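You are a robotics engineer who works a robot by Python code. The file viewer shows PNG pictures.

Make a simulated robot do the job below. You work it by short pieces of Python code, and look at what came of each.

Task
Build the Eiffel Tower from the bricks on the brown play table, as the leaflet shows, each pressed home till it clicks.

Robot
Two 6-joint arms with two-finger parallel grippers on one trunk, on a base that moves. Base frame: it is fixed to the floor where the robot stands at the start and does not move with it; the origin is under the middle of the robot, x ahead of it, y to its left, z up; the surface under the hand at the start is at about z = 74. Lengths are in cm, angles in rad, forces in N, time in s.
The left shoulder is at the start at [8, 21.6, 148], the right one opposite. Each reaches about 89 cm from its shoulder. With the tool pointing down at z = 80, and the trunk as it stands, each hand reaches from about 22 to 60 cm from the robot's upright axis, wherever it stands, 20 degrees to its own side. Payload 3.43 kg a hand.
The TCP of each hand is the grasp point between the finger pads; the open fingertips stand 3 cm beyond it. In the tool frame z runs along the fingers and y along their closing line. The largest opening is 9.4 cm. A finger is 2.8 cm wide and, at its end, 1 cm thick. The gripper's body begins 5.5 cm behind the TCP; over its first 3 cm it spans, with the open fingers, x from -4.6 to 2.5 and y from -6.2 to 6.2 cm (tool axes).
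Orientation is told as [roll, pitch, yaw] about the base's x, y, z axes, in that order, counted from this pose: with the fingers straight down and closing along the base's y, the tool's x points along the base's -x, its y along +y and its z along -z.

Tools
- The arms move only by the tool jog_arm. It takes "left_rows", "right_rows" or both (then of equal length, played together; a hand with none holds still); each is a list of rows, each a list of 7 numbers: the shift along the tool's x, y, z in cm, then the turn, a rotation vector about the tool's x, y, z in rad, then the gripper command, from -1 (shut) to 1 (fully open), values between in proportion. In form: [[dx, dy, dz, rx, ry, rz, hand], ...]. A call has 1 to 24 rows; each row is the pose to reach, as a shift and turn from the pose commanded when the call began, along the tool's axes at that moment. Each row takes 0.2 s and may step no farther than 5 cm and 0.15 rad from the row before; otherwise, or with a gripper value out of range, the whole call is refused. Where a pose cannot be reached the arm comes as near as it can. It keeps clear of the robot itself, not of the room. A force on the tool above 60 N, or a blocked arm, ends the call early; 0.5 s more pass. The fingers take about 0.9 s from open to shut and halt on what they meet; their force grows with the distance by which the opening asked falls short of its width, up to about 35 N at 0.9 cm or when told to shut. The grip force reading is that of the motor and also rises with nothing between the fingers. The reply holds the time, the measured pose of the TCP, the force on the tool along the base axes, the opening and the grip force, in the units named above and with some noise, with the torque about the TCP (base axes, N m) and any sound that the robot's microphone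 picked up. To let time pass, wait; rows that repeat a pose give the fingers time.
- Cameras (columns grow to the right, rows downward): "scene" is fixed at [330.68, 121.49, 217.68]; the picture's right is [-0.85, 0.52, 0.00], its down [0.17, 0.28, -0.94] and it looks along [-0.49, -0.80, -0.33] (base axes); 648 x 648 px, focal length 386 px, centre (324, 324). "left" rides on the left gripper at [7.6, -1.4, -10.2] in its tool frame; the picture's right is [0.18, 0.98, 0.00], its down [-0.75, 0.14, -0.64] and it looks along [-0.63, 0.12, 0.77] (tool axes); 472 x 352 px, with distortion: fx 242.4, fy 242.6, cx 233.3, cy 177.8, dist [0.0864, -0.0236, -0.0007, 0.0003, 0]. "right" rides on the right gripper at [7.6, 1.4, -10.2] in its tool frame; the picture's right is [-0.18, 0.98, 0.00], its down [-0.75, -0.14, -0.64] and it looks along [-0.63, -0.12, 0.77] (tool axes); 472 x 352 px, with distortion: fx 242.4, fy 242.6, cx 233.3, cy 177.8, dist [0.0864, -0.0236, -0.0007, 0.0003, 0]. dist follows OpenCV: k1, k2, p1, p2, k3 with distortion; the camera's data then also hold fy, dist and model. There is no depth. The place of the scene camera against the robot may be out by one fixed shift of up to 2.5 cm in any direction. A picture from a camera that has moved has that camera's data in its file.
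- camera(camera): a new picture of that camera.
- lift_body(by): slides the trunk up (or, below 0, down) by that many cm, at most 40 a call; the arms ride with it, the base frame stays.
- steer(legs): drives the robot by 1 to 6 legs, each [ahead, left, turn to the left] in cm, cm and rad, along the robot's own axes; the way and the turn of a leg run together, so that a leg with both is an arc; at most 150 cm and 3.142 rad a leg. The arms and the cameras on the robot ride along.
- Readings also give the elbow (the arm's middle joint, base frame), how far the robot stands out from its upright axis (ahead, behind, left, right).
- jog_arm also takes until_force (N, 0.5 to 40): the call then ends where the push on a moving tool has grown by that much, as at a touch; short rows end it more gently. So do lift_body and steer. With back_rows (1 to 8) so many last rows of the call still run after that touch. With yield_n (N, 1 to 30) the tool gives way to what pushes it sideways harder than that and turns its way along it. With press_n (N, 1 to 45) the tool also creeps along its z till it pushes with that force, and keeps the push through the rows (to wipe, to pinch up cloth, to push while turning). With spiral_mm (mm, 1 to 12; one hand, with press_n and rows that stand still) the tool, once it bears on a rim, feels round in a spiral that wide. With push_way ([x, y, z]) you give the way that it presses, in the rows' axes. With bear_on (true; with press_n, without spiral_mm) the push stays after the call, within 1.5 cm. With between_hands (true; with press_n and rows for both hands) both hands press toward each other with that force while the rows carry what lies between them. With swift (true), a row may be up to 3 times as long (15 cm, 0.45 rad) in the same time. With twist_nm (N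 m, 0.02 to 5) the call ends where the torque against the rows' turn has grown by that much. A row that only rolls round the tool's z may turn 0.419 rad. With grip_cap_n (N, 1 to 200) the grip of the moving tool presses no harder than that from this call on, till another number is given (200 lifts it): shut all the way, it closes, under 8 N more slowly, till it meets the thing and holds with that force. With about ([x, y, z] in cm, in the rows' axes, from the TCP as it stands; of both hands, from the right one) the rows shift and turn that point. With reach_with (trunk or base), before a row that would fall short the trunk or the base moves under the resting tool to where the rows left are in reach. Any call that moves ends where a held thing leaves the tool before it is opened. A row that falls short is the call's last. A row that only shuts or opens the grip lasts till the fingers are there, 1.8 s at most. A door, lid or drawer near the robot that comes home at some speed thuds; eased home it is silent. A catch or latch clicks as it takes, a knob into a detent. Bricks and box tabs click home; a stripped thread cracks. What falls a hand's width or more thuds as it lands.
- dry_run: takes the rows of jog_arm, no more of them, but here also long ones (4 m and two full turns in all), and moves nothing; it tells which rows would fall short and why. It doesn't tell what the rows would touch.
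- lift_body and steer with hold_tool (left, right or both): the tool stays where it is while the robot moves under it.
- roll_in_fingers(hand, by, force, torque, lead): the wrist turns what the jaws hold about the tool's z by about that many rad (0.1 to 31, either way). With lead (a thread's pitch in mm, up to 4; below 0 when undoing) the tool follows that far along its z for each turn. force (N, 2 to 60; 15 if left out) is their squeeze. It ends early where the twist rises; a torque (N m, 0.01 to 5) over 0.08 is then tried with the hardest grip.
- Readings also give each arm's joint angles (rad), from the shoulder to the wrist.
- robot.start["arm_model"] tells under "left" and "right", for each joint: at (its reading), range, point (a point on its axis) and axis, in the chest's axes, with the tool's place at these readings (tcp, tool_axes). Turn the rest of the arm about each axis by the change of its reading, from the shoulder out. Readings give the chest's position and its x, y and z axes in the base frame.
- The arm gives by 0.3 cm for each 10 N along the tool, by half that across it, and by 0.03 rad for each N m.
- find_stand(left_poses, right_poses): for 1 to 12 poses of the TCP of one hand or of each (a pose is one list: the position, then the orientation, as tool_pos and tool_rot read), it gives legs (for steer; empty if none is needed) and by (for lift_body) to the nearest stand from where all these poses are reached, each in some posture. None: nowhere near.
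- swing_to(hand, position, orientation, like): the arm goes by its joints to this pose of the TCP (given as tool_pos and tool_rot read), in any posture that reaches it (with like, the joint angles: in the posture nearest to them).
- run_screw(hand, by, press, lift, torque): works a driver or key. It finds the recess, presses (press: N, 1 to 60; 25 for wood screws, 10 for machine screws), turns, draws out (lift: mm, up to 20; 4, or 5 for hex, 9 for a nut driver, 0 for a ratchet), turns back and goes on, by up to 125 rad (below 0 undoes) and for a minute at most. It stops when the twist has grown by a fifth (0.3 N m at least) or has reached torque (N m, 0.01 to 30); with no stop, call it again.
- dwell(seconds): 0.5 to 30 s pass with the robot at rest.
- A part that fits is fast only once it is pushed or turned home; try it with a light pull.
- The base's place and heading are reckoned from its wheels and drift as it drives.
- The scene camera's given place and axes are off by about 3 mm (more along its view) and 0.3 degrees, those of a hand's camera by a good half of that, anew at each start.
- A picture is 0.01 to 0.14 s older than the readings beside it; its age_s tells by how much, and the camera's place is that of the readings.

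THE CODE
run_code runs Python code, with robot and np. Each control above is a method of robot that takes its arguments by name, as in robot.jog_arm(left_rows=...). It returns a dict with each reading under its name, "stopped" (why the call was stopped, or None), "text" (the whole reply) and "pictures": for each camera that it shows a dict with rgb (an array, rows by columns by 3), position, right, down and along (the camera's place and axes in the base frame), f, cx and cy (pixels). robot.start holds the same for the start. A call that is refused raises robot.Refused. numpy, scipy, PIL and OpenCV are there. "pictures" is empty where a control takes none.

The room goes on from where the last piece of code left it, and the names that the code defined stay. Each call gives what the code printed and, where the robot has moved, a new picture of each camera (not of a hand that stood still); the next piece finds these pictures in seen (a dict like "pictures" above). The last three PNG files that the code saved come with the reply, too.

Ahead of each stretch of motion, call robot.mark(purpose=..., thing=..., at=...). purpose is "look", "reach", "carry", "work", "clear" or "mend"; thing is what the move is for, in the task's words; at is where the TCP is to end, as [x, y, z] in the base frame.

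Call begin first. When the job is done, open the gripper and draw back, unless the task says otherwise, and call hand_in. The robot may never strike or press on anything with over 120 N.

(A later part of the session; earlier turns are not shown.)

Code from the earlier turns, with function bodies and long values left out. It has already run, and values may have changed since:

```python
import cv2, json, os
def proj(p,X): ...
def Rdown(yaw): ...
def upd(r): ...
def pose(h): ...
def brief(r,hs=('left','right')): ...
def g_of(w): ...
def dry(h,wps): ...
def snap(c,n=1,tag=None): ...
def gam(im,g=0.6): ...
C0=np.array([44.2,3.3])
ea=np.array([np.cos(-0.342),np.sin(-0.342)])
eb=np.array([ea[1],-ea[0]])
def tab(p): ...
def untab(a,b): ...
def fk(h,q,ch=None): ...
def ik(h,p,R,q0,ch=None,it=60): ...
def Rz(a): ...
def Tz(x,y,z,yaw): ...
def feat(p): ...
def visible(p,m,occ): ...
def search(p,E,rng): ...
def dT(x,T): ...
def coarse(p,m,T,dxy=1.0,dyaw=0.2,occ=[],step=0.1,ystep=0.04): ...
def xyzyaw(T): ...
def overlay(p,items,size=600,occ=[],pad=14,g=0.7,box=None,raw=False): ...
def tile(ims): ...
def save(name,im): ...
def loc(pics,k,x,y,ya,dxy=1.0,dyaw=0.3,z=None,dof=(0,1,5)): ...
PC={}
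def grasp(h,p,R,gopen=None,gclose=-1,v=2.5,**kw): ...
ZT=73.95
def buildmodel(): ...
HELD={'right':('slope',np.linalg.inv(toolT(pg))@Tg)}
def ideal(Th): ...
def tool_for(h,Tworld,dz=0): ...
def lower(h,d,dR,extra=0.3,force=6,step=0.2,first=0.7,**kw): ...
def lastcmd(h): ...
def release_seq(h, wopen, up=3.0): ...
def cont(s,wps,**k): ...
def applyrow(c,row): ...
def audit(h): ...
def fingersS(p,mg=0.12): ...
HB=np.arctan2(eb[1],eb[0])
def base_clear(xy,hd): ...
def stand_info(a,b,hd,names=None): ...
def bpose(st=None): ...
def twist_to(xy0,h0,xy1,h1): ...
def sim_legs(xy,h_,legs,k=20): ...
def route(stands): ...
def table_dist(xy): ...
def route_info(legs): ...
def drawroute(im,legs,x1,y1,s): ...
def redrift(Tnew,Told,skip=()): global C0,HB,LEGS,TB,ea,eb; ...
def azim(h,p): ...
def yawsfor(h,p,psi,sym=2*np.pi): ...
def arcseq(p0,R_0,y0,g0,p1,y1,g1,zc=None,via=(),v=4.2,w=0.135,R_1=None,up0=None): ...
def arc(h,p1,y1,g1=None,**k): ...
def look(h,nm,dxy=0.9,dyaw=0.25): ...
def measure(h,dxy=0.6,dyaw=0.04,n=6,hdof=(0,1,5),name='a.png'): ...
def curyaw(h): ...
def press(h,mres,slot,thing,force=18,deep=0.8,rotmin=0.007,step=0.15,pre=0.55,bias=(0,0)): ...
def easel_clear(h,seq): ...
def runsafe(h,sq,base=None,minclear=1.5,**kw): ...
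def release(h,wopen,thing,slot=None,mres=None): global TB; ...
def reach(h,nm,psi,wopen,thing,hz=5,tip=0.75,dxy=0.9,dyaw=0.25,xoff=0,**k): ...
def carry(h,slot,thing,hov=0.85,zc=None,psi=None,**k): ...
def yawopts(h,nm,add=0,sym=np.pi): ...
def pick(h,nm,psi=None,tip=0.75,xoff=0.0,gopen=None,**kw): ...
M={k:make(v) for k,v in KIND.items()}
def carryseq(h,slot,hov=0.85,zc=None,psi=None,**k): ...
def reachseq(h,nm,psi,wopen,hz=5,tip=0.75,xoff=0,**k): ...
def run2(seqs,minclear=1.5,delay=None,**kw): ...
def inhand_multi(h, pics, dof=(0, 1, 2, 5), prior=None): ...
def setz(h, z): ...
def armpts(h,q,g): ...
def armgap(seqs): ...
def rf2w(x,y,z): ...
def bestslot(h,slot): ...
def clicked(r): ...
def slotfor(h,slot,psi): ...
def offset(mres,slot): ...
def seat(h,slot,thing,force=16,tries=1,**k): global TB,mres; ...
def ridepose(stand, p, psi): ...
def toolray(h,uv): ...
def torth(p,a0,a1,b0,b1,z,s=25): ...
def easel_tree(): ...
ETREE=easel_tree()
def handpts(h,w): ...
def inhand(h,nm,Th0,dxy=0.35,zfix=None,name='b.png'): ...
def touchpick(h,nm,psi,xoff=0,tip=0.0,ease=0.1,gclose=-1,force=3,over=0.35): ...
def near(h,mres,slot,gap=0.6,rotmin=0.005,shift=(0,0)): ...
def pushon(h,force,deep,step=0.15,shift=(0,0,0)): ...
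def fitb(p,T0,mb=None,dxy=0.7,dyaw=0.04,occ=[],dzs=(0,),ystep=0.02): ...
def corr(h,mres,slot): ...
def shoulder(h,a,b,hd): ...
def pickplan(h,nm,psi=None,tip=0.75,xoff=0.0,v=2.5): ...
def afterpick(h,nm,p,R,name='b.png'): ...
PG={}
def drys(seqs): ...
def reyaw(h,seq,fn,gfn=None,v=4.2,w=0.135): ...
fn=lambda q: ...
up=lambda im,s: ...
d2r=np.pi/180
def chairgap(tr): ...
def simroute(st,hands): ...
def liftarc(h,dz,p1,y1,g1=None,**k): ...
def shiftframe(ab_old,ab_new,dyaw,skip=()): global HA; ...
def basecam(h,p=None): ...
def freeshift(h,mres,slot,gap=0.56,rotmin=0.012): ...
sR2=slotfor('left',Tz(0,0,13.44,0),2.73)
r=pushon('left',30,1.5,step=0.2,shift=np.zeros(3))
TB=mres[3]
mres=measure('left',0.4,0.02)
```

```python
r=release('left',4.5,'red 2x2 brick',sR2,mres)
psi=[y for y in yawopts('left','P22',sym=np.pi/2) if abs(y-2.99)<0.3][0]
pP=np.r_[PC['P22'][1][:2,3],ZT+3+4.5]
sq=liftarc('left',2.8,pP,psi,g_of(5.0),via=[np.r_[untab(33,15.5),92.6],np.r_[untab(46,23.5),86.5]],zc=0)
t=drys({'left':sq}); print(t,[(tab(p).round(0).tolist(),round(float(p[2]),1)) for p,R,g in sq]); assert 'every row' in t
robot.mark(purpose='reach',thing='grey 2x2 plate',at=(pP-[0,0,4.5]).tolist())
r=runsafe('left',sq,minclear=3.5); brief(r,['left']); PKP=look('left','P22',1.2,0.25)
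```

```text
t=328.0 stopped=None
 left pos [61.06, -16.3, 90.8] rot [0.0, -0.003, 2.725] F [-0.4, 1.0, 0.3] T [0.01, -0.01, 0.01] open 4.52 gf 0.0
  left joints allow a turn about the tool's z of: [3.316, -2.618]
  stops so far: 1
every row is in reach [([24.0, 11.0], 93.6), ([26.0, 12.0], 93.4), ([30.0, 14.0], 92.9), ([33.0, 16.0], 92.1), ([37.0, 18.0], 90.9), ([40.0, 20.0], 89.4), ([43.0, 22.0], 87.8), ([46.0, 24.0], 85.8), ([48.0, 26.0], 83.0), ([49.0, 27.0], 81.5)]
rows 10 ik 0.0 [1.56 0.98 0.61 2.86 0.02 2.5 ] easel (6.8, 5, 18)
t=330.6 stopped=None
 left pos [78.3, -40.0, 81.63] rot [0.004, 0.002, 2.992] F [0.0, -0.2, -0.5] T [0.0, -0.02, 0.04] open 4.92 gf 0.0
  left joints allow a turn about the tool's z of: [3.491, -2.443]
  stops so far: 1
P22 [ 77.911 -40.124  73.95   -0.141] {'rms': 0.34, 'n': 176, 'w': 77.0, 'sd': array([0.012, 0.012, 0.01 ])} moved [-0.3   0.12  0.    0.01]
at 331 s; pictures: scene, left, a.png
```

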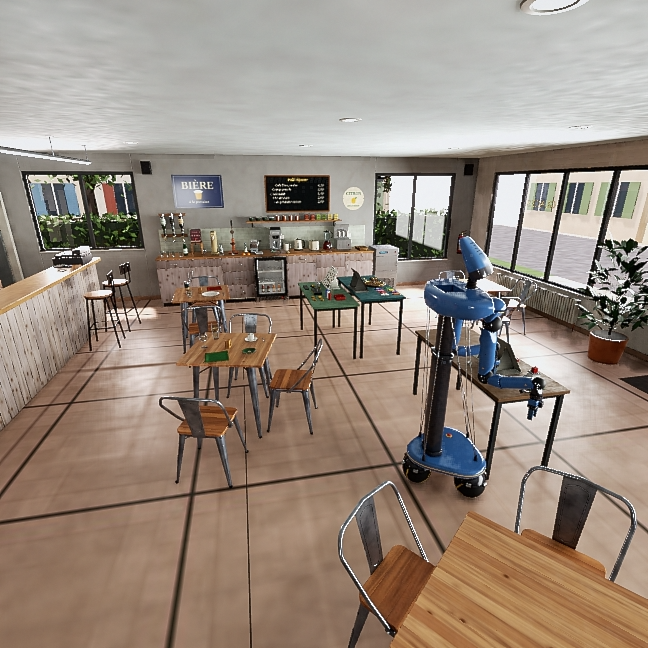

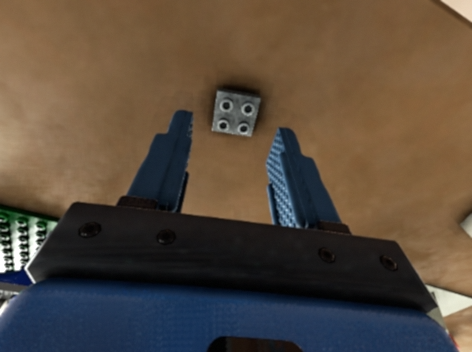

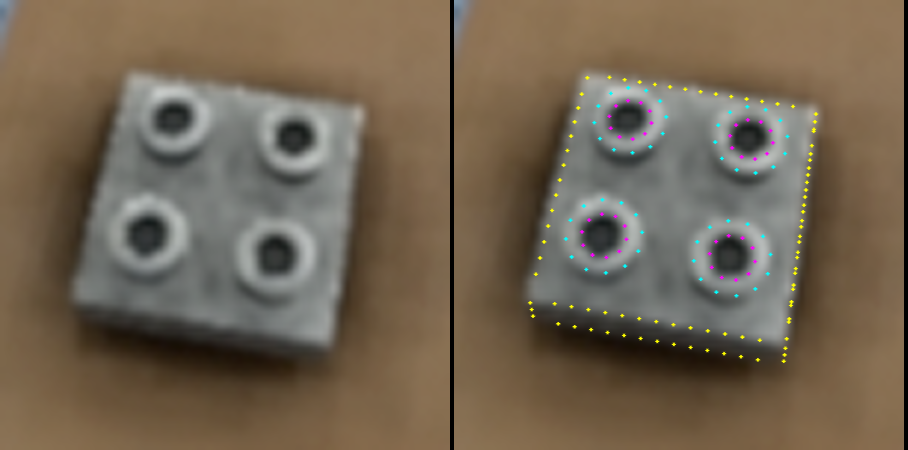

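```python
psi=xyzyaw(PC['P22'][1])[3]+np.pi
r,Th0=touchpick('left','P22',psi,xoff=0.15,over=0.45)
pg,Th,Tf=inhand('left','P22',Th0); PG['left']=pg; HELD['left']=('p22',Th)
```

```text
t=334.6 stopped=None
 left pos [78.1, -40.31, 77.14] rot [0.0, -0.001, 3.005] F [0.3, 0.1, 0.6] T [0.01, 0.02, 0.0] open 3.08 gf 35.2
  left joints allow a turn about the tool's z of: [3.491, -2.443]
  a touch in row 9; it went on from row 11: 
  stops so far: 1
in hand [2.300e-02 1.000e-03 3.088e+00] turn [ 0.    -0.001  0.003] {'rms': 0.33, 'n': 133, 'w': 50.0, 'sd': array([0.05 , 0.019, 0.085, 0.012])}
in hand [-0.025  0.014  3.159] turn [ 0.004 -0.02   0.008] {'rms': 0.32, 'n': 133, 'w': 52.0, 'sd': array([0.072, 0.047, 0.108, 0.043, 0.021, 0.023])}
world z 73.984 tool cam [ 78.16 -40.43  77.07]
at 335 s; pictures: scene, left, b.png
```

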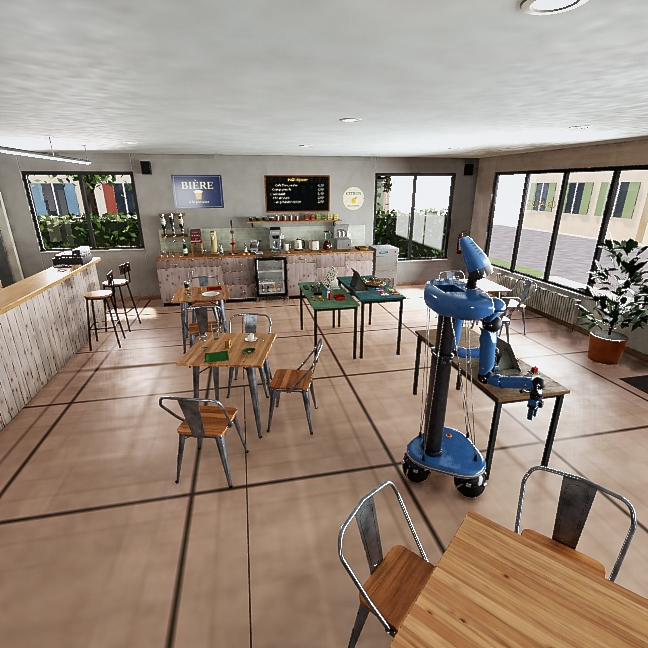

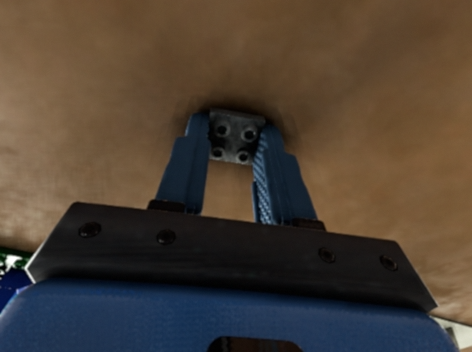

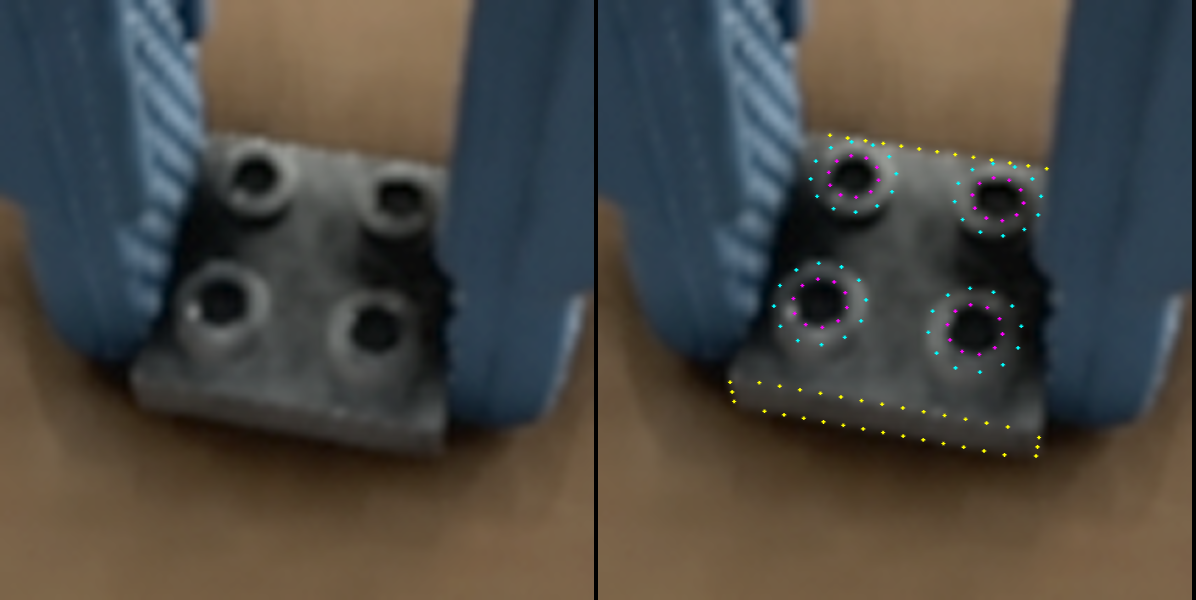

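```python
def vch(st):
    return (np.r_[untab(st[0],st[1]),st[3]],Rz(st[2])[:3,:3])
def vpose(h,st,p,psi,w=5.0):
    ch=vch(st); sg=1 if h=='left' else -1; sh_=ch[0][:2]+ch[1][:2,:2]@[8,21.6*sg]; d=p[:2]-sh_; r_=np.linalg.norm(d)
    az=(np.arctan2(d[1],d[0])-st[2]+np.pi)%(2*np.pi)-np.pi; rel=(psi-st[2]-az+np.pi)%(2*np.pi)-np.pi
    q0=np.array([sg*az,0.4,0,1.2,0,-1.6,sg*rel]); q,er,mar=ik(h,p,Rdown(psi),q0,ch)
    R=Rdown(psi); pts=fk(h,q,ch)[2]; S=handpts(h,w)
    X=np.r_[S[:,:3]@R.T+p,[pts[5]+(pts[3]-pts[5])*t for t in np.linspace(0,1,13)]]; rad=np.r_[S[:,3],np.full(13,4.5)]
    Y=np.c_[(X[:,:2]-C0)@ea,(X[:,:2]-C0)@eb,X[:,2]]; dd=ETREE.query(Y)[0]-rad
    return dict(r=round(r_,1),az=round(np.degrees(az)),rel=round(rel,2),er=round(er,2),elb=round(q[3],2),wp=round(mar[4],2),easel=round(dd.min(),1),who=int(dd.argmin()))
HA=HB+np.pi/2
N2=(-29,37.5,HA+20*d2r,139.5)
P3=np.r_[PC['R3'][1][:2,3],77.7]; PO=np.r_[PC['Or'][1][:2,3],77.7]; PRR=np.r_[PC['RR'][1][:2,3],77.7]; B=TB[:2,3]
print('yaws',[xyzyaw(PC[k][1])[3].round(2) for k in('R3','Or','RR')],xyzyaw(TB)[3],HA)
for k in range(-2,3): print('R3',round(0.72+k*np.pi/2,2),vpose('right',N2,P3,0.72+k*np.pi/2))
for k in range(-4,5): print('Or',round(0.92+k*np.pi/4,2),vpose('right',N2,PO,0.92+k*np.pi/4))
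for k in range(-2,1): print('RR',round(1.18+k*np.pi/2,2),vpose('right',N2,PRR,1.18+k*np.pi/2))
for z in (92,100.5):
    for ps_ in (-1.98,-0.41,1.16): print('top',z,ps_,vpose('right',N2,np.r_[B,z],ps_))
for z in (95,98.5): print('left top',z,vpose('left',N2,np.r_[B,z],-0.41))
```

```text
yaws [np.float64(0.72), np.float64(0.92), np.float64(1.18)] 1.15737658302074 -0.39412454233382066
R3 -2.42 {'r': np.float64(45.5), 'az': -54, 'rel': np.float64(-1.43), 'er': np.float64(0.0), 'elb': np.float64(1.13), 'wp': np.float64(0.57), 'easel': np.float64(0.2), 'who': 112}
R3 -0.85 {'r': np.float64(45.5), 'az': -54, 'rel': np.float64(0.14), 'er': np.float64(0.0), 'elb': np.float64(1.13), 'wp': np.float64(0.57), 'easel': np.float64(3.0), 'who': 96}
R3 0.72 {'r': np.float64(45.5), 'az': -54, 'rel': np.float64(1.71), 'er': np.float64(0.0), 'elb': np.float64(1.13), 'wp': np.float64(0.57), 'easel': np.float64(2.2), 'who': 15}
R3 2.29 {'r': np.float64(45.5), 'az': -54, 'rel': np.float64(-3.0), 'er': np.float64(0.0), 'elb': np.float64(1.13), 'wp': np.float64(0.57), 'easel': np.float64(2.2), 'who': 0}
R3 3.86 {'r': np.float64(45.5), 'az': -54, 'rel': np.float64(-1.43), 'er': np.float64(0.0), 'elb': np.float64(1.13), 'wp': np.float64(0.57), 'easel': np.float64(0.2), 'who': 112}
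Or -2.22 {'r': np.float64(53.0), 'az': -47, 'rel': np.float64(-1.35), 'er': np.float64(0.0), 'elb': np.float64(0.59), 'wp': np.float64(0.78), 'easel': np.float64(1.1), 'who': 118}
Or -1.44 {'r': np.float64(53.0), 'az': -47, 'rel': np.float64(-0.57), 'er': np.float64(0.0), 'elb': np.float64(0.59), 'wp': np.float64(0.78), 'easel': np.float64(1.1), 'who': 118}
Or -0.65 {'r': np.float64(53.0), 'az': -47, 'rel': np.float64(0.22), 'er': np.float64(0.0), 'elb': np.float64(0.59), 'wp': np.float64(0.78), 'easel': np.float64(0.6), 'who': 112}
Or 0.13 {'r': np.float64(53.0), 'az': -47, 'rel': np.float64(1.0), 'er': np.float64(0.0), 'elb': np.float64(0.59), 'wp': np.float64(0.78), 'easel': np.float64(1.1), 'who': 118}
Or 0.92 {'r': np.float64(53.0), 'az': -47, 'rel': np.float64(1.79), 'er': np.float64(0.0), 'elb': np.float64(0.59), 'wp': np.float64(0.78), 'easel': np.float64(1.1), 'who': 118}
Or 1.71 {'r': np.float64(53.0), 'az': -47, 'rel': np.float64(2.57), 'er': np.float64(0.0), 'elb': np.float64(0.59), 'wp': np.float64(0.78), 'easel': np.float64(1.1), 'who': 118}
Or 2.49 {'r': np.float64(53.0), 'az': -47, 'rel': np.float64(-2.92), 'er': np.float64(0.0), 'elb': np.float64(0.59), 'wp': np.float64(0.78), 'easel': np.float64(1.1), 'who': 118}
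Or 3.28 {'r': np.float64(53.0), 'az': -47, 'rel': np.float64(-2.14), 'er': np.float64(0.0), 'elb': np.float64(0.59), 'wp': np.float64(0.78), 'easel': np.float64(1.1), 'who': 118}
Or 4.06 {'r': np.float64(53.0), 'az': -47, 'rel': np.float64(-1.35), 'er': np.float64(0.0), 'elb': np.float64(0.59), 'wp': np.float64(0.78), 'easel': np.float64(1.1), 'who': 118}
RR -1.96 {'r': np.float64(19.8), 'az': -10, 'rel': np.float64(-1.73), 'er': np.float64(0.0), 'elb': np.float64(1.9), 'wp': np.float64(0.53), 'easel': np.float64(7.9), 'who': 104}
RR -0.39 {'r': np.float64(19.8), 'az': -10, 'rel': np.float64(-0.16), 'er': np.float64(0.0), 'elb': np.float64(1.9), 'wp': np.float64(0.53), 'easel': np.float64(10.2), 'who': 100}
RR 1.18 {'r': np.float64(19.8), 'az': -10, 'rel': np.float64(1.41), 'er': np.float64(0.0), 'elb': np.float64(1.9), 'wp': np.float64(0.53), 'easel': np.float64(7.9), 'who': 107}
top 92 -1.98 {'r': np.float64(58.2), 'az': 29, 'rel': np.float64(-2.44), 'er': np.float64(0.0), 'elb': np.float64(0.92), 'wp': np.float64(0.38), 'easel': np.float64(14.9), 'who': 15}
top 92 -0.41 {'r': np.float64(58.2), 'az': 29, 'rel': np.float64(-0.87), 'er': np.float64(0.0), 'elb': np.float64(0.92), 'wp': np.float64(0.38), 'easel': np.float64(14.8), 'who': 0}
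top 92 1.16 {'r': np.float64(58.2), 'az': 29, 'rel': np.float64(0.7), 'er': np.float64(0.0), 'elb': np.float64(0.92), 'wp': np.float64(0.38), 'easel': np.float64(12.2), 'who': 112}
top 100.5 -1.98 {'r': np.float64(58.2), 'az': 29, 'rel': np.float64(-2.44), 'er': np.float64(0.0), 'elb': np.float64(1.15), 'wp': np.float64(0.13), 'easel': np.float64(16.2), 'who': 15}
top 100.5 -0.41 {'r': np.float64(58.2), 'az': 29, 'rel': np.float64(-0.87), 'er': np.float64(0.0), 'elb': np.float64(1.15), 'wp': np.float64(0.13), 'easel': np.float64(16.2), 'who': 0}
top 100.5 1.16 {'r': np.float64(58.2), 'az': 29, 'rel': np.float64(0.7), 'er': np.float64(0.0), 'elb': np.float64(1.15), 'wp': np.float64(0.13), 'easel': np.float64(15.8), 'who': 112}
left top 95 {'r': np.float64(53.0), 'az': -16, 'rel': np.float64(-0.08), 'er': np.float64(0.0), 'elb': np.float64(1.33), 'wp': np.float64(0.15), 'easel': np.float64(15.1), 'who': 0}
left top 98.5 {'r': np.float64(53.0), 'az': -16, 'rel': np.float64(-0.08), 'er': np.float64(0.0), 'elb': np.float64(1.4), 'wp': np.float64(0.05), 'easel': np.float64(15.6), 'who': 0}
at 335 s; pictures: none, as the robot has not moved
```

```python
N2=(-29.3,42.5,HA+25*d2r,140.6)
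print('R3',vpose('right',N2,P3,-0.85)); print('Or',vpose('right',N2,PO,0.92),vpose('right',N2,PO,-1.44)); print('RR',vpose('right',N2,PRR,-0.39))
for z in (91.5,100.5): print('top',z,vpose('right',N2,np.r_[B,z],-0.41))
for z in (94.8,99): print('left top',z,vpose('left',N2,np.r_[B,z],-0.41))
xy,hd=bpose(); Rb=Rz(hd)[:2,:2]
hands={h:(Rb.T@(pose(h)[0][:2]-xy),pose(h)[0][2]+5) for h in('left','right')}; print(hands)
tp=2*np.pi
for M2b,M1b in (((92,-8,HB-68*d2r+tp),(24,-44,HB-4*d2r+tp)),((92,-8,HB-68*d2r+tp),(15,-43,HB+0*d2r+tp)),((92,-8,HB-68*d2r+tp),(10,-42,HB+5*d2r+tp))):
    legs=simroute([M2b,M1b,(N2[0],N2[1],N2[2]+tp)],hands)
```

```text
R3 {'r': np.float64(42.5), 'az': -56, 'rel': np.float64(0.09), 'er': np.float64(0.0), 'elb': np.float64(1.21), 'wp': np.float64(0.57), 'easel': np.float64(3.0), 'who': 96}
Or {'r': np.float64(50.3), 'az': -49, 'rel': np.float64(1.74), 'er': np.float64(0.0), 'elb': np.float64(0.77), 'wp': np.float64(0.73), 'easel': np.float64(1.3), 'who': 118} {'r': np.float64(50.3), 'az': -49, 'rel': np.float64(-0.62), 'er': np.float64(0.0), 'elb': np.float64(0.77), 'wp': np.float64(0.73), 'easel': np.float64(1.2), 'who': 113}
RR {'r': np.float64(19.6), 'az': -4, 'rel': np.float64(-0.36), 'er': np.float64(0.0), 'elb': np.float64(1.86), 'wp': np.float64(0.57), 'easel': np.float64(10.2), 'who': 100}
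top 91.5 {'r': np.float64(60.3), 'az': 27, 'rel': np.float64(-0.93), 'er': np.float64(0.0), 'elb': np.float64(0.66), 'wp': np.float64(0.53), 'easel': np.float64(14.8), 'who': 0}
top 100.5 {'r': np.float64(60.3), 'az': 27, 'rel': np.float64(-0.93), 'er': np.float64(0.0), 'elb': np.float64(0.99), 'wp': np.float64(0.22), 'easel': np.float64(16.2), 'who': 0}
left top 94.8 {'r': np.float64(55.9), 'az': -16, 'rel': np.float64(-0.17), 'er': np.float64(0.0), 'elb': np.float64(1.14), 'wp': np.float64(0.25), 'easel': np.float64(15.1), 'who': 0}
left top 99 {'r': np.float64(55.9), 'az': -16, 'rel': np.float64(-0.17), 'er': np.float64(0.0), 'elb': np.float64(1.24), 'wp': np.float64(0.14), 'easel': np.float64(15.7), 'who': 0}
{'left': (array([37.36304211, 17.44710532]), np.float64(82.14)), 'right': (array([ 27.08009718, -47.76554026]), np.float64(91.11))}
legs [[-7.26, -19.86, 0.47], [11.43, -80.28, 1.12], [6.11, -122.3, 2.08]] leg clear [np.float64(6.0), np.float64(8.5), np.float64(8.6)] end 17.9 chair 14.5 axis-table 28.3
  left easel 15.2 build 21.9 [[50.0, 27.0], [54.0, 26.0], [58.0, 25.0], [61.0, 24.0], [63.0, 20.0], [60.0, 11.0], [54.0, 3.0], [46.0, -3.0], [37.0, -7.0], [24.0, -11.0], [11.0, -8.0], [1.0, 1.0], [-3.0, 11.0]]
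  right easel 8.6 build 55.1 [[64.0, -38.0], [60.0, -40.0], [56.0, -41.0], [52.0, -42.0], [45.0, -43.0], [25.0, -45.0], [5.0, -41.0], [-13.0, -31.0], [-29.0, -15.0], [-37.0, 15.0], [-29.0, 44.0], [-8.0, 66.0], [15.0, 74.0]]
legs [[-7.26, -19.86, 0.47], [14.9, -88.51, 1.19], [10.21, -114.13, 2.01]] leg clear [np.float64(6.0), np.float64(7.9), np.float64(9.4)] end 17.9 chair 15.1 axis-table 28.3
  left easel 15.2 build 18.7 [[50.0, 27.0], [54.0, 26.0], [58.0, 25.0], [61.0, 24.0], [63.0, 20.0], [58.0, 10.0], [51.0, 2.0], [41.0, -3.0], [30.0, -7.0], [19.0, -9.0], [8.0, -6.0], [0.0, 2.0], [-3.0, 11.0]]
  right easel 8.6 build 55.9 [[64.0, -38.0], [60.0, -40.0], [56.0, -41.0], [52.0, -42.0], [45.0, -43.0], [22.0, -45.0], [-0.0, -40.0], [-20.0, -29.0], [-35.0, -10.0], [-40.0, 19.0], [-30.0, 48.0], [-8.0, 68.0], [15.0, 74.0]]
legs [[-7.26, -19.86, 0.47], [14.84, -93.91, 1.27], [9.63, -108.78, 1.92]] leg clear [np.float64(6.0), np.float64(8.1), np.float64(9.3)] end 17.9 chair 14.9 axis-table 28.3
  left easel 15.2 build 18.5 [[50.0, 27.0], [54.0, 26.0], [58.0, 25.0], [61.0, 24.0], [63.0, 20.0], [58.0, 9.0], [50.0, 1.0], [40.0, -4.0], [29.0, -7.0], [18.0, -9.0], [7.0, -5.0], [-0.0, 3.0], [-3.0, 11.0]]
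  right easel 8.6 build 55.7 [[64.0, -38.0], [60.0, -40.0], [56.0, -41.0], [52.0, -42.0], [44.0, -43.0], [20.0, -45.0], [-3.0, -39.0], [-23.0, -25.0], [-37.0, -5.0], [-40.0, 23.0], [-29.0, 50.0], [-7.0, 68.0], [15.0, 74.0]]
at 335 s; pictures: none, as the robot has not moved
```

```python
robot.mark(purpose='carry',thing='grey 2x2 plate',at=np.r_[untab(-3,11),82.1].tolist())
r=upd(robot.lift_body(by=5.0)); brief(r)
legs=route([(92,-8,HB-68*d2r+tp),(24,-44,HB-4*d2r+tp)]); print(np.round(legs,2))
r=upd(robot.steer(legs=[list(map(float,l)) for l in legs])); brief(r); print(bpose(),tab(bpose()[0]),np.degrees(bpose()[1]-HB))
pm_=snap('left',5,'M1 back'); save('a.png',torth(pm_,14,64,-12,24,ZT,s=18))
```

```text
t=335.8 stopped=None
 left pos [78.08, -40.38, 82.01] rot [0.0, -0.001, 3.005] F [-0.2, -0.5, -0.3] T [0.02, 0.02, -0.01] open 3.08 gf 35.2
 right pos [117.18, 12.82, 91.06] rot [-0.002, -0.001, 1.713] F [0.3, -0.2, 0.3] T [0.01, 0.02, -0.02] open 5.07 gf 0.1
  stops so far: 1
[[ -7.26 -19.86   0.47]
 [ 11.43 -80.28   1.12]]
t=342.3 stopped=None
 left pos [80.96, -6.98, 82.19] rot [0.0, 0.001, -1.717] F [0.9, -0.1, 0.6] T [0.01, 0.02, -0.02] open 3.08 gf 34.8
 right pos [28.23, 32.65, 91.14] rot [-0.001, -0.003, -3.007] F [0.6, -0.3, -0.3] T [0.02, -0.01, -0.02] open 5.07 gf 0.1
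  stops so far: 1
  cut short: leg 2
(array([82.78, 33.86]), -2.064) [ 24.96253401 -43.51453984] -5.67681603674885
at 342 s; pictures: scene, right, left, a.png
```

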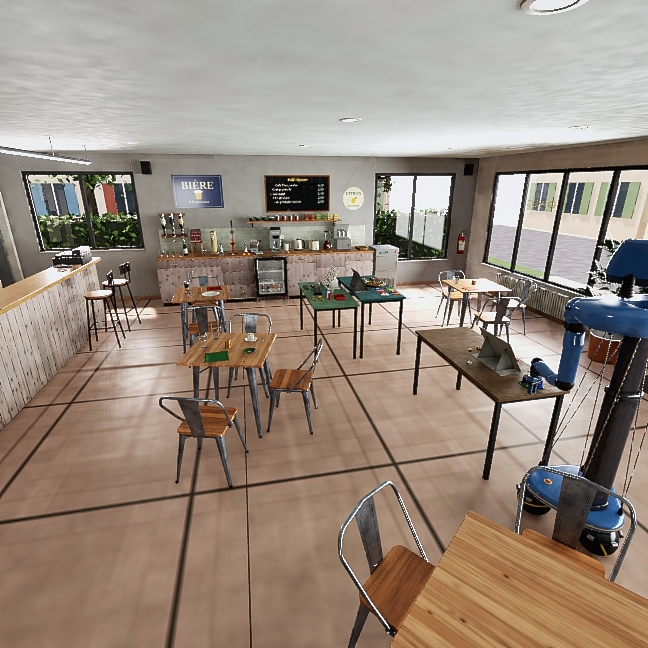

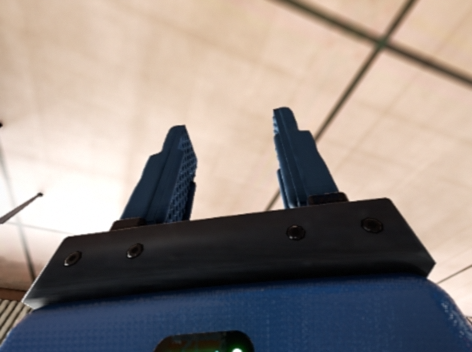

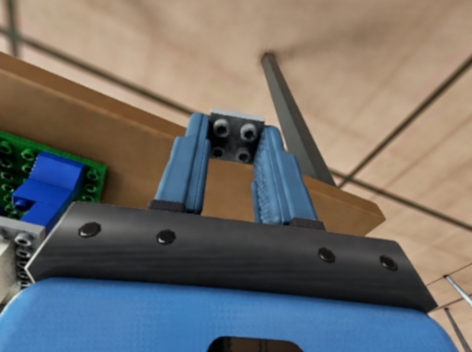

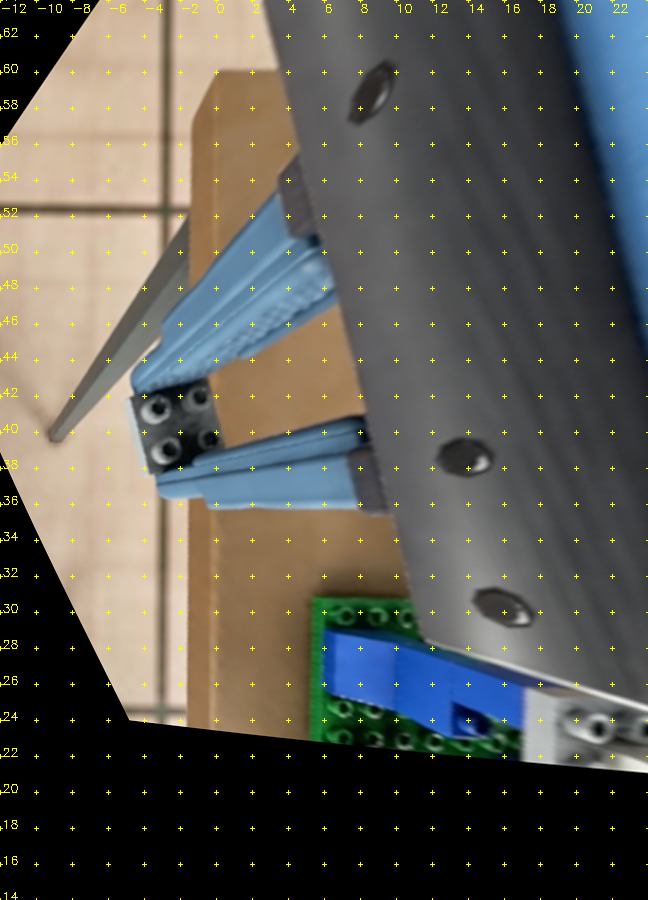

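```python
print('before',xyzyaw(TB).round(2),tab(TB[:2,3]))
Tq,info=fitb(pm_,TB,None,1.2,0.04); print(xyzyaw(Tq).round(3),tab(Tq[:2,3]),info)
save('a.png',overlay(pm_,[(buildmodel(),Tq)],500,raw=True))
assert info['w']>80 and np.linalg.norm(Tq[:2,3]-TB[:2,3])<2
# at the near side the tower stood at (24.37,11.15), turned by 1.176+0.369 from the table's a axis
Told=Tz(*untab(24.37,11.15),ZT,HB+(1.17585+1.93992)); redrift(Tq,Told); HA=HB+np.pi/2
print(tab(bpose()[0]),np.degrees(bpose()[1]-HB))
N2=(-29.5,42.5,HA+25*d2r,140.6)
legs=simroute([N2[:3]],hands)
```

```text
before [ 60.97 -16.14  73.95   1.16] [24.02155733 11.02715938]
[ 61.332 -16.574  74.277   1.153] [24.52576372 11.28826782] {'rms': 0.33, 'n': 238, 'w': 112.0, 'sd': array([0.084, 0.069, 0.09 ]), 'tilt': array([-0.0002,  0.0005])}
[ 24.94036467 -43.65158008] -5.816489102265473
legs [[6.72, -123.38, 2.11]] leg clear [np.float64(8.7)] end 18.1 chair 48.9 axis-table 28.5
  left easel 28.4 build 21.2 [[36.0, -6.0], [24.0, -11.0], [11.0, -8.0], [1.0, 1.0], [-3.0, 11.0]]
  right easel 8.8 build 59.9 [[-29.0, -16.0], [-38.0, 14.0], [-30.0, 44.0], [-9.0, 66.0], [15.0, 74.0]]
at 342 s; pictures: a.png
```

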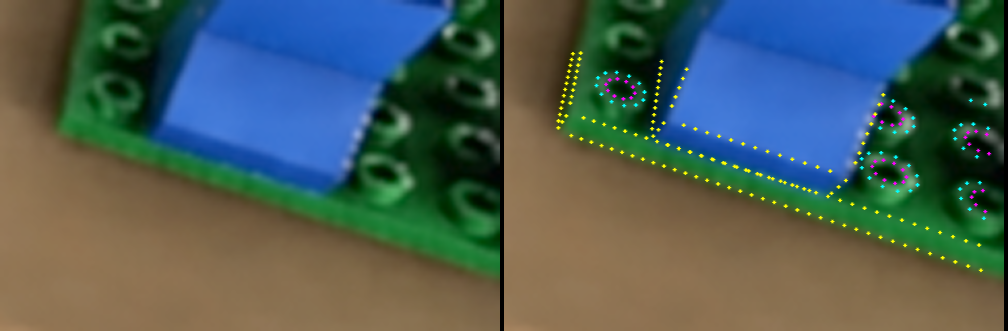

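```python
robot.mark(purpose='carry',thing='grey 2x2 plate',at=np.r_[untab(-3,11),82.1].tolist())
r=upd(robot.steer(legs=[list(map(float,l)) for l in legs])); brief(r); print(bpose(),tab(bpose()[0]),np.degrees(bpose()[1]-HA))
pN=snap('right',6,'N2 right'); pNl=snap('left',6,'N2 left')
save('a.png',torth(pN,-4,44,48,96,ZT,s=18))
```

```text
t=349.7 stopped=None
 left pos [38.45, -4.47, 82.2] rot [0.0, 0.0, 0.394] F [0.1, -0.8, -0.3] T [0.03, -0.03, -0.02] open 3.08 gf 35.0
 right pos [31.63, -70.09, 91.14] rot [-0.003, -0.002, -0.897] F [-0.4, 0.1, -0.1] T [0.03, 0.03, -0.01] open 5.07 gf 0.0
  stops so far: 1
  cut short: leg 1
(array([  1.89, -23.96]), 0.049) [-27.75087897  40.6691015 ] 25.24949300887748
at 350 s; pictures: scene, right, left, a.png
```

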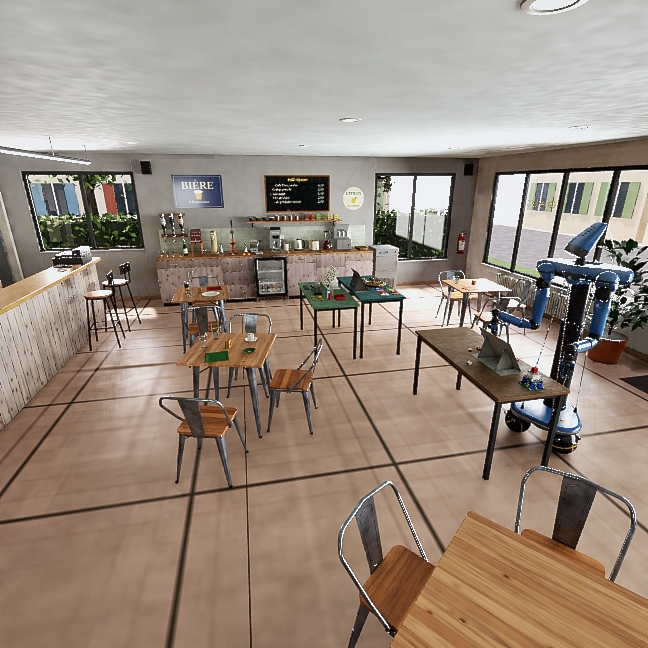

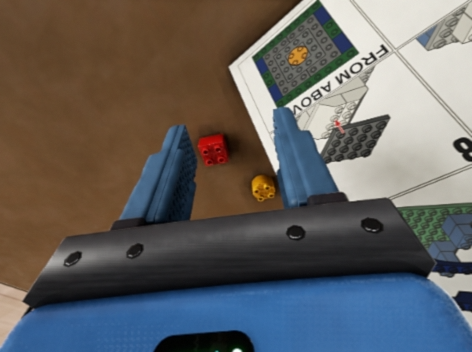

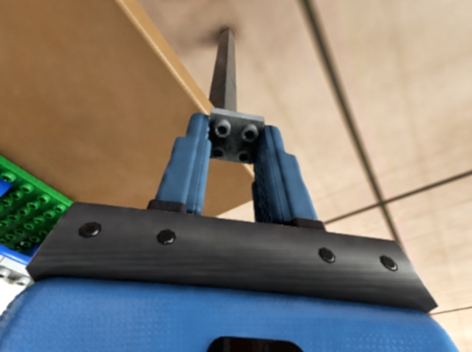

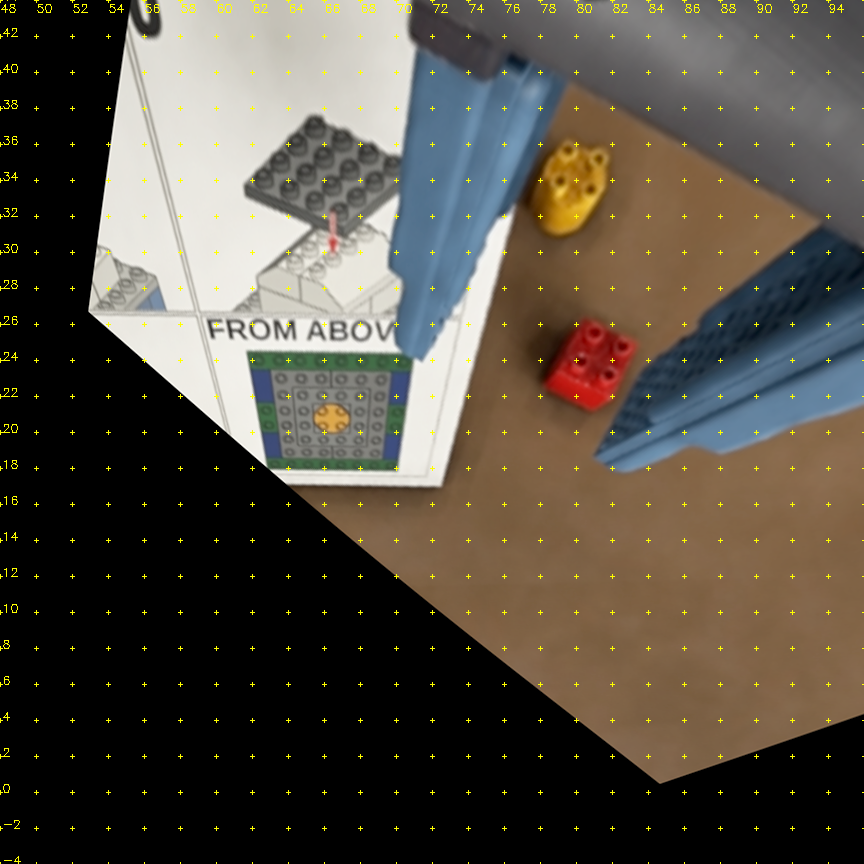

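```python
ims=[]; NEW={}
for nm in ('R3','Or'):
    k,T=PC[nm]; x,y,z,ya=xyzyaw(T); T2,info=loc(pN,k,x,y,ya,1.2,0.2); NEW[nm]=T2; print(nm,tab(T[:2,3]).round(2),tab(T2[:2,3]).round(2),round(ya,3),round(xyzyaw(T2)[3],3),info); ims.append(overlay(pN,[(M[k],T2)],250,raw=True))
Tq,info=fitb(pNl,TB,None,1.2,0.04); print(xyzyaw(Tq).round(3),tab(Tq[:2,3]),info); ims.append(overlay(pNl,[(buildmodel(),Tq)],250,raw=True))
save('a.png',tile(ims))
im=cv2.resize(gam(pN['rgb'],0.8),None,fx=2.5,fy=2.5,interpolation=cv2.INTER_CUBIC)
for b_,col in ((72.5,(255,0,255)),(73.5,(0,255,255))):
    P=np.array([np.r_[untab(17+15*t,b_),74.1+26.1*t] for t in np.linspace(0,0.7,15)])
    for u,v in proj(pN,P): cv2.drawMarker(im,(int(u*2.5+.75),int(v*2.5+.75)),col,cv2.MARKER_CROSS,8,1)
save('b.png',im[::-1,::-1])
shR=rf2w(8,-21.6,0)[:2]; shL=rf2w(8,21.6,0)[:2]; print(tab(shR),tab(shL))
PRR=np.r_[PC['RR'][1][:2,3],77.7]
print(dry('right',[(np.r_[untab(13,66),88],Rdown(-0.6),0),(np.r_[untab(9,56),86],Rdown(-0.4),0),(PRR+[0,0,5],Rdown(-0.39),0),(PRR,Rdown(-0.39),0)]))
```

```text
R3 [23.53 80.64] [23.27 80.21] 0.719 0.703 {'rms': 0.34, 'n': 187, 'w': 79.0, 'sd': array([0.021, 0.024, 0.017])}
Or [33.  79.3] [32.61 79.05] 0.917 0.925 {'rms': 0.33, 'n': 150, 'w': 63.0, 'sd': array([0.03 , 0.031, 0.044])}
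[ 59.259 -16.534  75.964   1.14 ] [22.43886505 11.9048248 ] {'rms': 0.1, 'n': 18, 'w': 17.0, 'sd': array([3.893, 7.881, 1.165]), 'tilt': array([-0., -0.])}
[-11.3014957   56.79292828] [-29.72891953  17.72030294]
right hand would fall short: row 1, 2, 3, 4 (row 1: the arm would meet the robot's body; short by 1.4 cm and 0.052 rad; another posture of the arm reaches the last pose; with reach_with the robot looks for a place from which the rows are in reach)
at 350 s; pictures: scene, a.png, b.png
```

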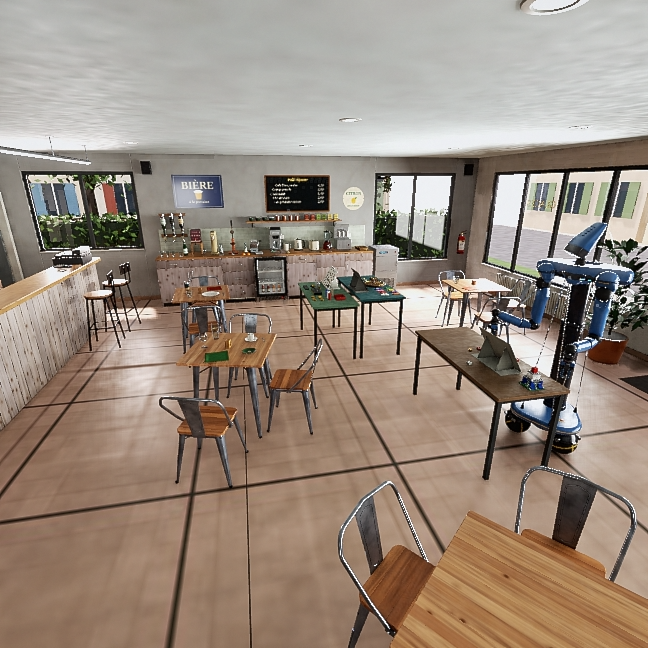

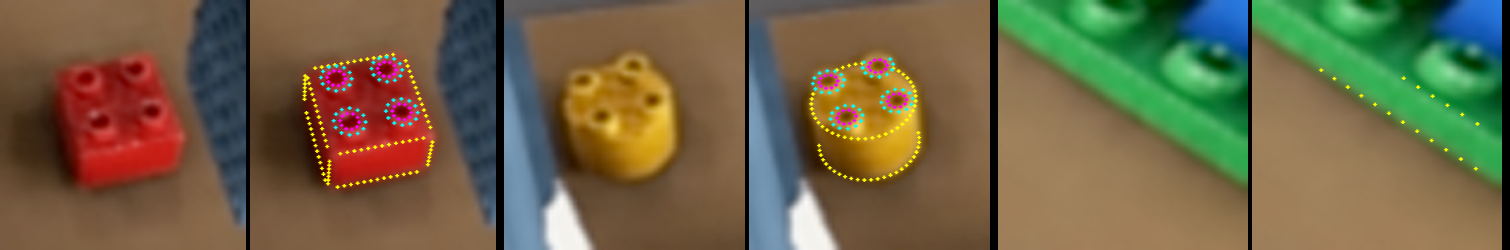

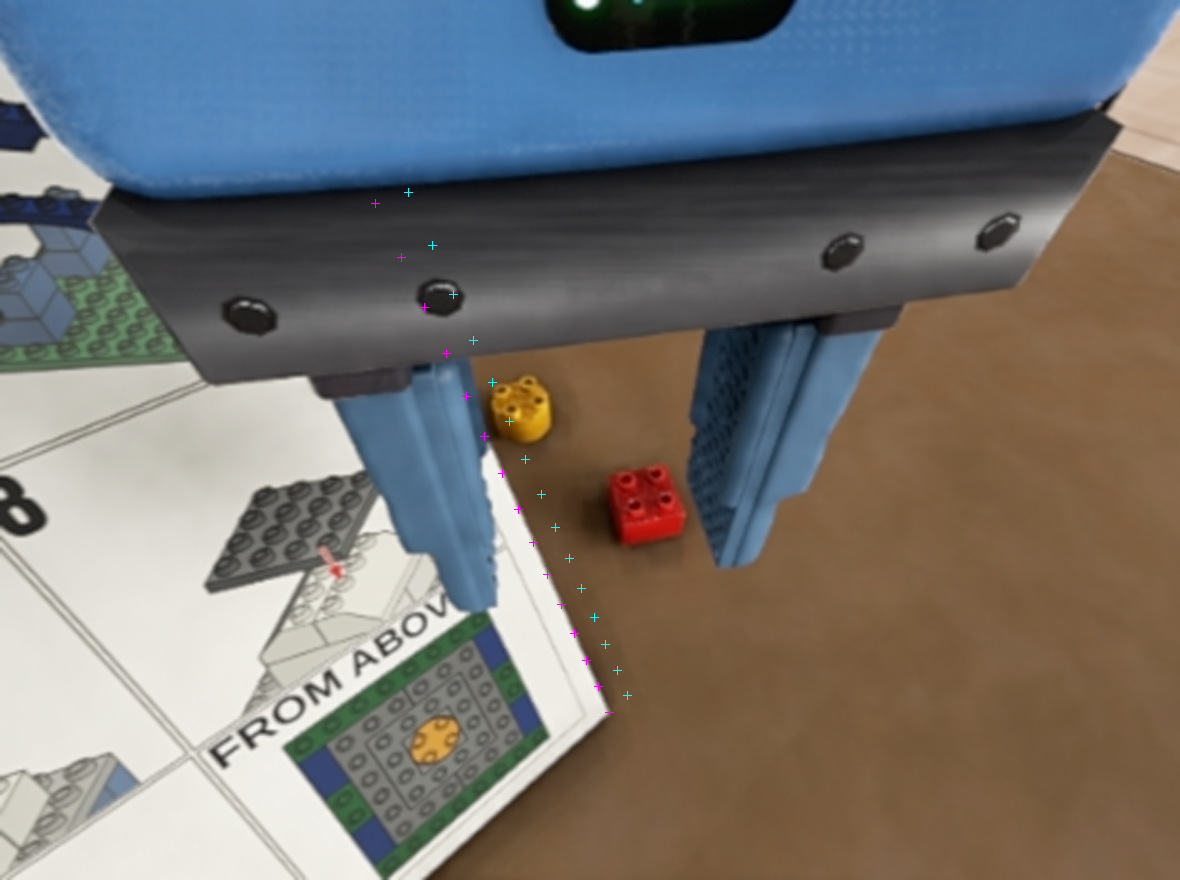

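```python
shiftframe((28,80),(27.68,79.67),0.0)
for k,T in NEW.items(): PC[k]=(PC[k][0],T)
print(tab(shR),tab(TB[:2,3]),tab(PC['RR'][1][:2,3]))
P3=np.r_[PC['R3'][1][:2,3],77.7]; PRR=np.r_[PC['RR'][1][:2,3],77.7]; B=TB[:2,3]
def tw(a,b,z,psi): return (np.r_[untab(a,b),z],Rdown(psi),0)
for a_ in (14.5,15.5,16.5):
    for z_ in (88,91.5):
        wp=[tw(23.5,80.5,84,-0.87),tw(18,77,z_-1,-0.6),tw(a_+0.3,71,z_,-0.42),tw(a_,66,z_,-0.4),tw(a_,61,z_,-0.4),tw(a_,50,z_,-0.4),tw(17,30,92.5,-0.4),(np.r_[B,95],Rdown(-0.41),0)]
        print(a_,z_,dry('right',wp)[:90],easel_clear('right',wp))
wp=[tw(17,71,91,-0.42),tw(16.5,66,91,-0.4),tw(16,50,91,-0.4),tw(10,45,88,-0.4),(PRR+[0,0,5],Rdown(-0.39),0),(PRR,Rdown(-0.39),0),(PRR+[0,0,5],Rdown(-0.39),0),tw(11,42,88,-0.4),tw(18,24,94,-0.4),(np.r_[B,97],Rdown(-0.41),0)]
print('RR',dry('right',wp))
```

```text
[-10.9814957   57.12292828] [24.37 11.15] [ 5.38094369 51.77533354]
14.5 88 right hand would fall short: row 5, 6, 7 (row 5: the arm would meet the robot's body; shor (2.8, 1, 103)
14.5 91.5 every row is in reach (3.5, 0, 95)
15.5 88 every row is in reach (2.8, 1, 103)
15.5 91.5 every row is in reach (3.5, 0, 95)
16.5 88 every row is in reach (2.8, 1, 103)
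16.5 91.5 every row is in reach (3.5, 0, 95)
RR every row is in reach
at 350 s; pictures: scene
```

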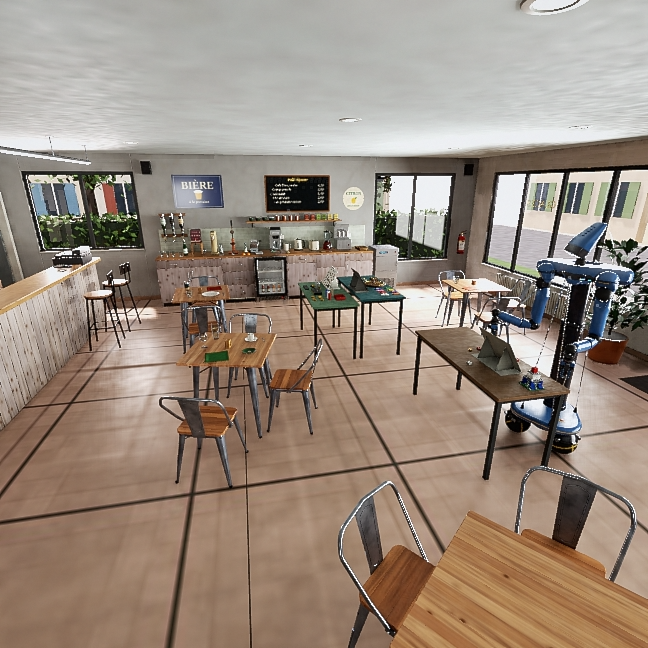

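```python
psi=xyzyaw(PC['R3'][1])[3]-np.pi/2
sq=arc('right',P3+[0,0,5],psi,g_of(5.0),via=[np.r_[untab(19.5,80.2),88.5]],zc=0)
robot.mark(purpose='reach',thing='red 2x2 brick',at=P3.tolist())
r=runsafe('right',sq,minclear=2.8); brief(r,['right']); PK3=look('right','R3',0.8,0.15)
print(easel_clear('right',[(np.r_[PC['R3'][1][:2,3],z_],Rdown(psi),g_of(5.0)) for z_ in (82,80,77.7)]))
```

```text
rows 5 ik 0.0 [0.78 1.11 0.62 2.86 0.11 2.85] easel (3.2, 4, 95)
t=351.1 stopped=None
 right pos [34.09, -80.03, 82.58] rot [-0.002, 0.002, -0.87] F [0.3, -0.3, -0.1] T [-0.01, 0.02, 0.05] open 5.07 gf 0.1
  right joints allow a turn about the tool's z of: [3.142, -2.793]
  stops so far: 1
R3 [ 33.985 -79.82   73.95    0.73 ] {'rms': 0.35, 'n': 187, 'w': 81.0, 'sd': array([0.012, 0.012, 0.009])} moved [0.03 0.16 0.   0.03]
(2.7, 1, 95)
at 351 s; pictures: scene, right, a.png
```

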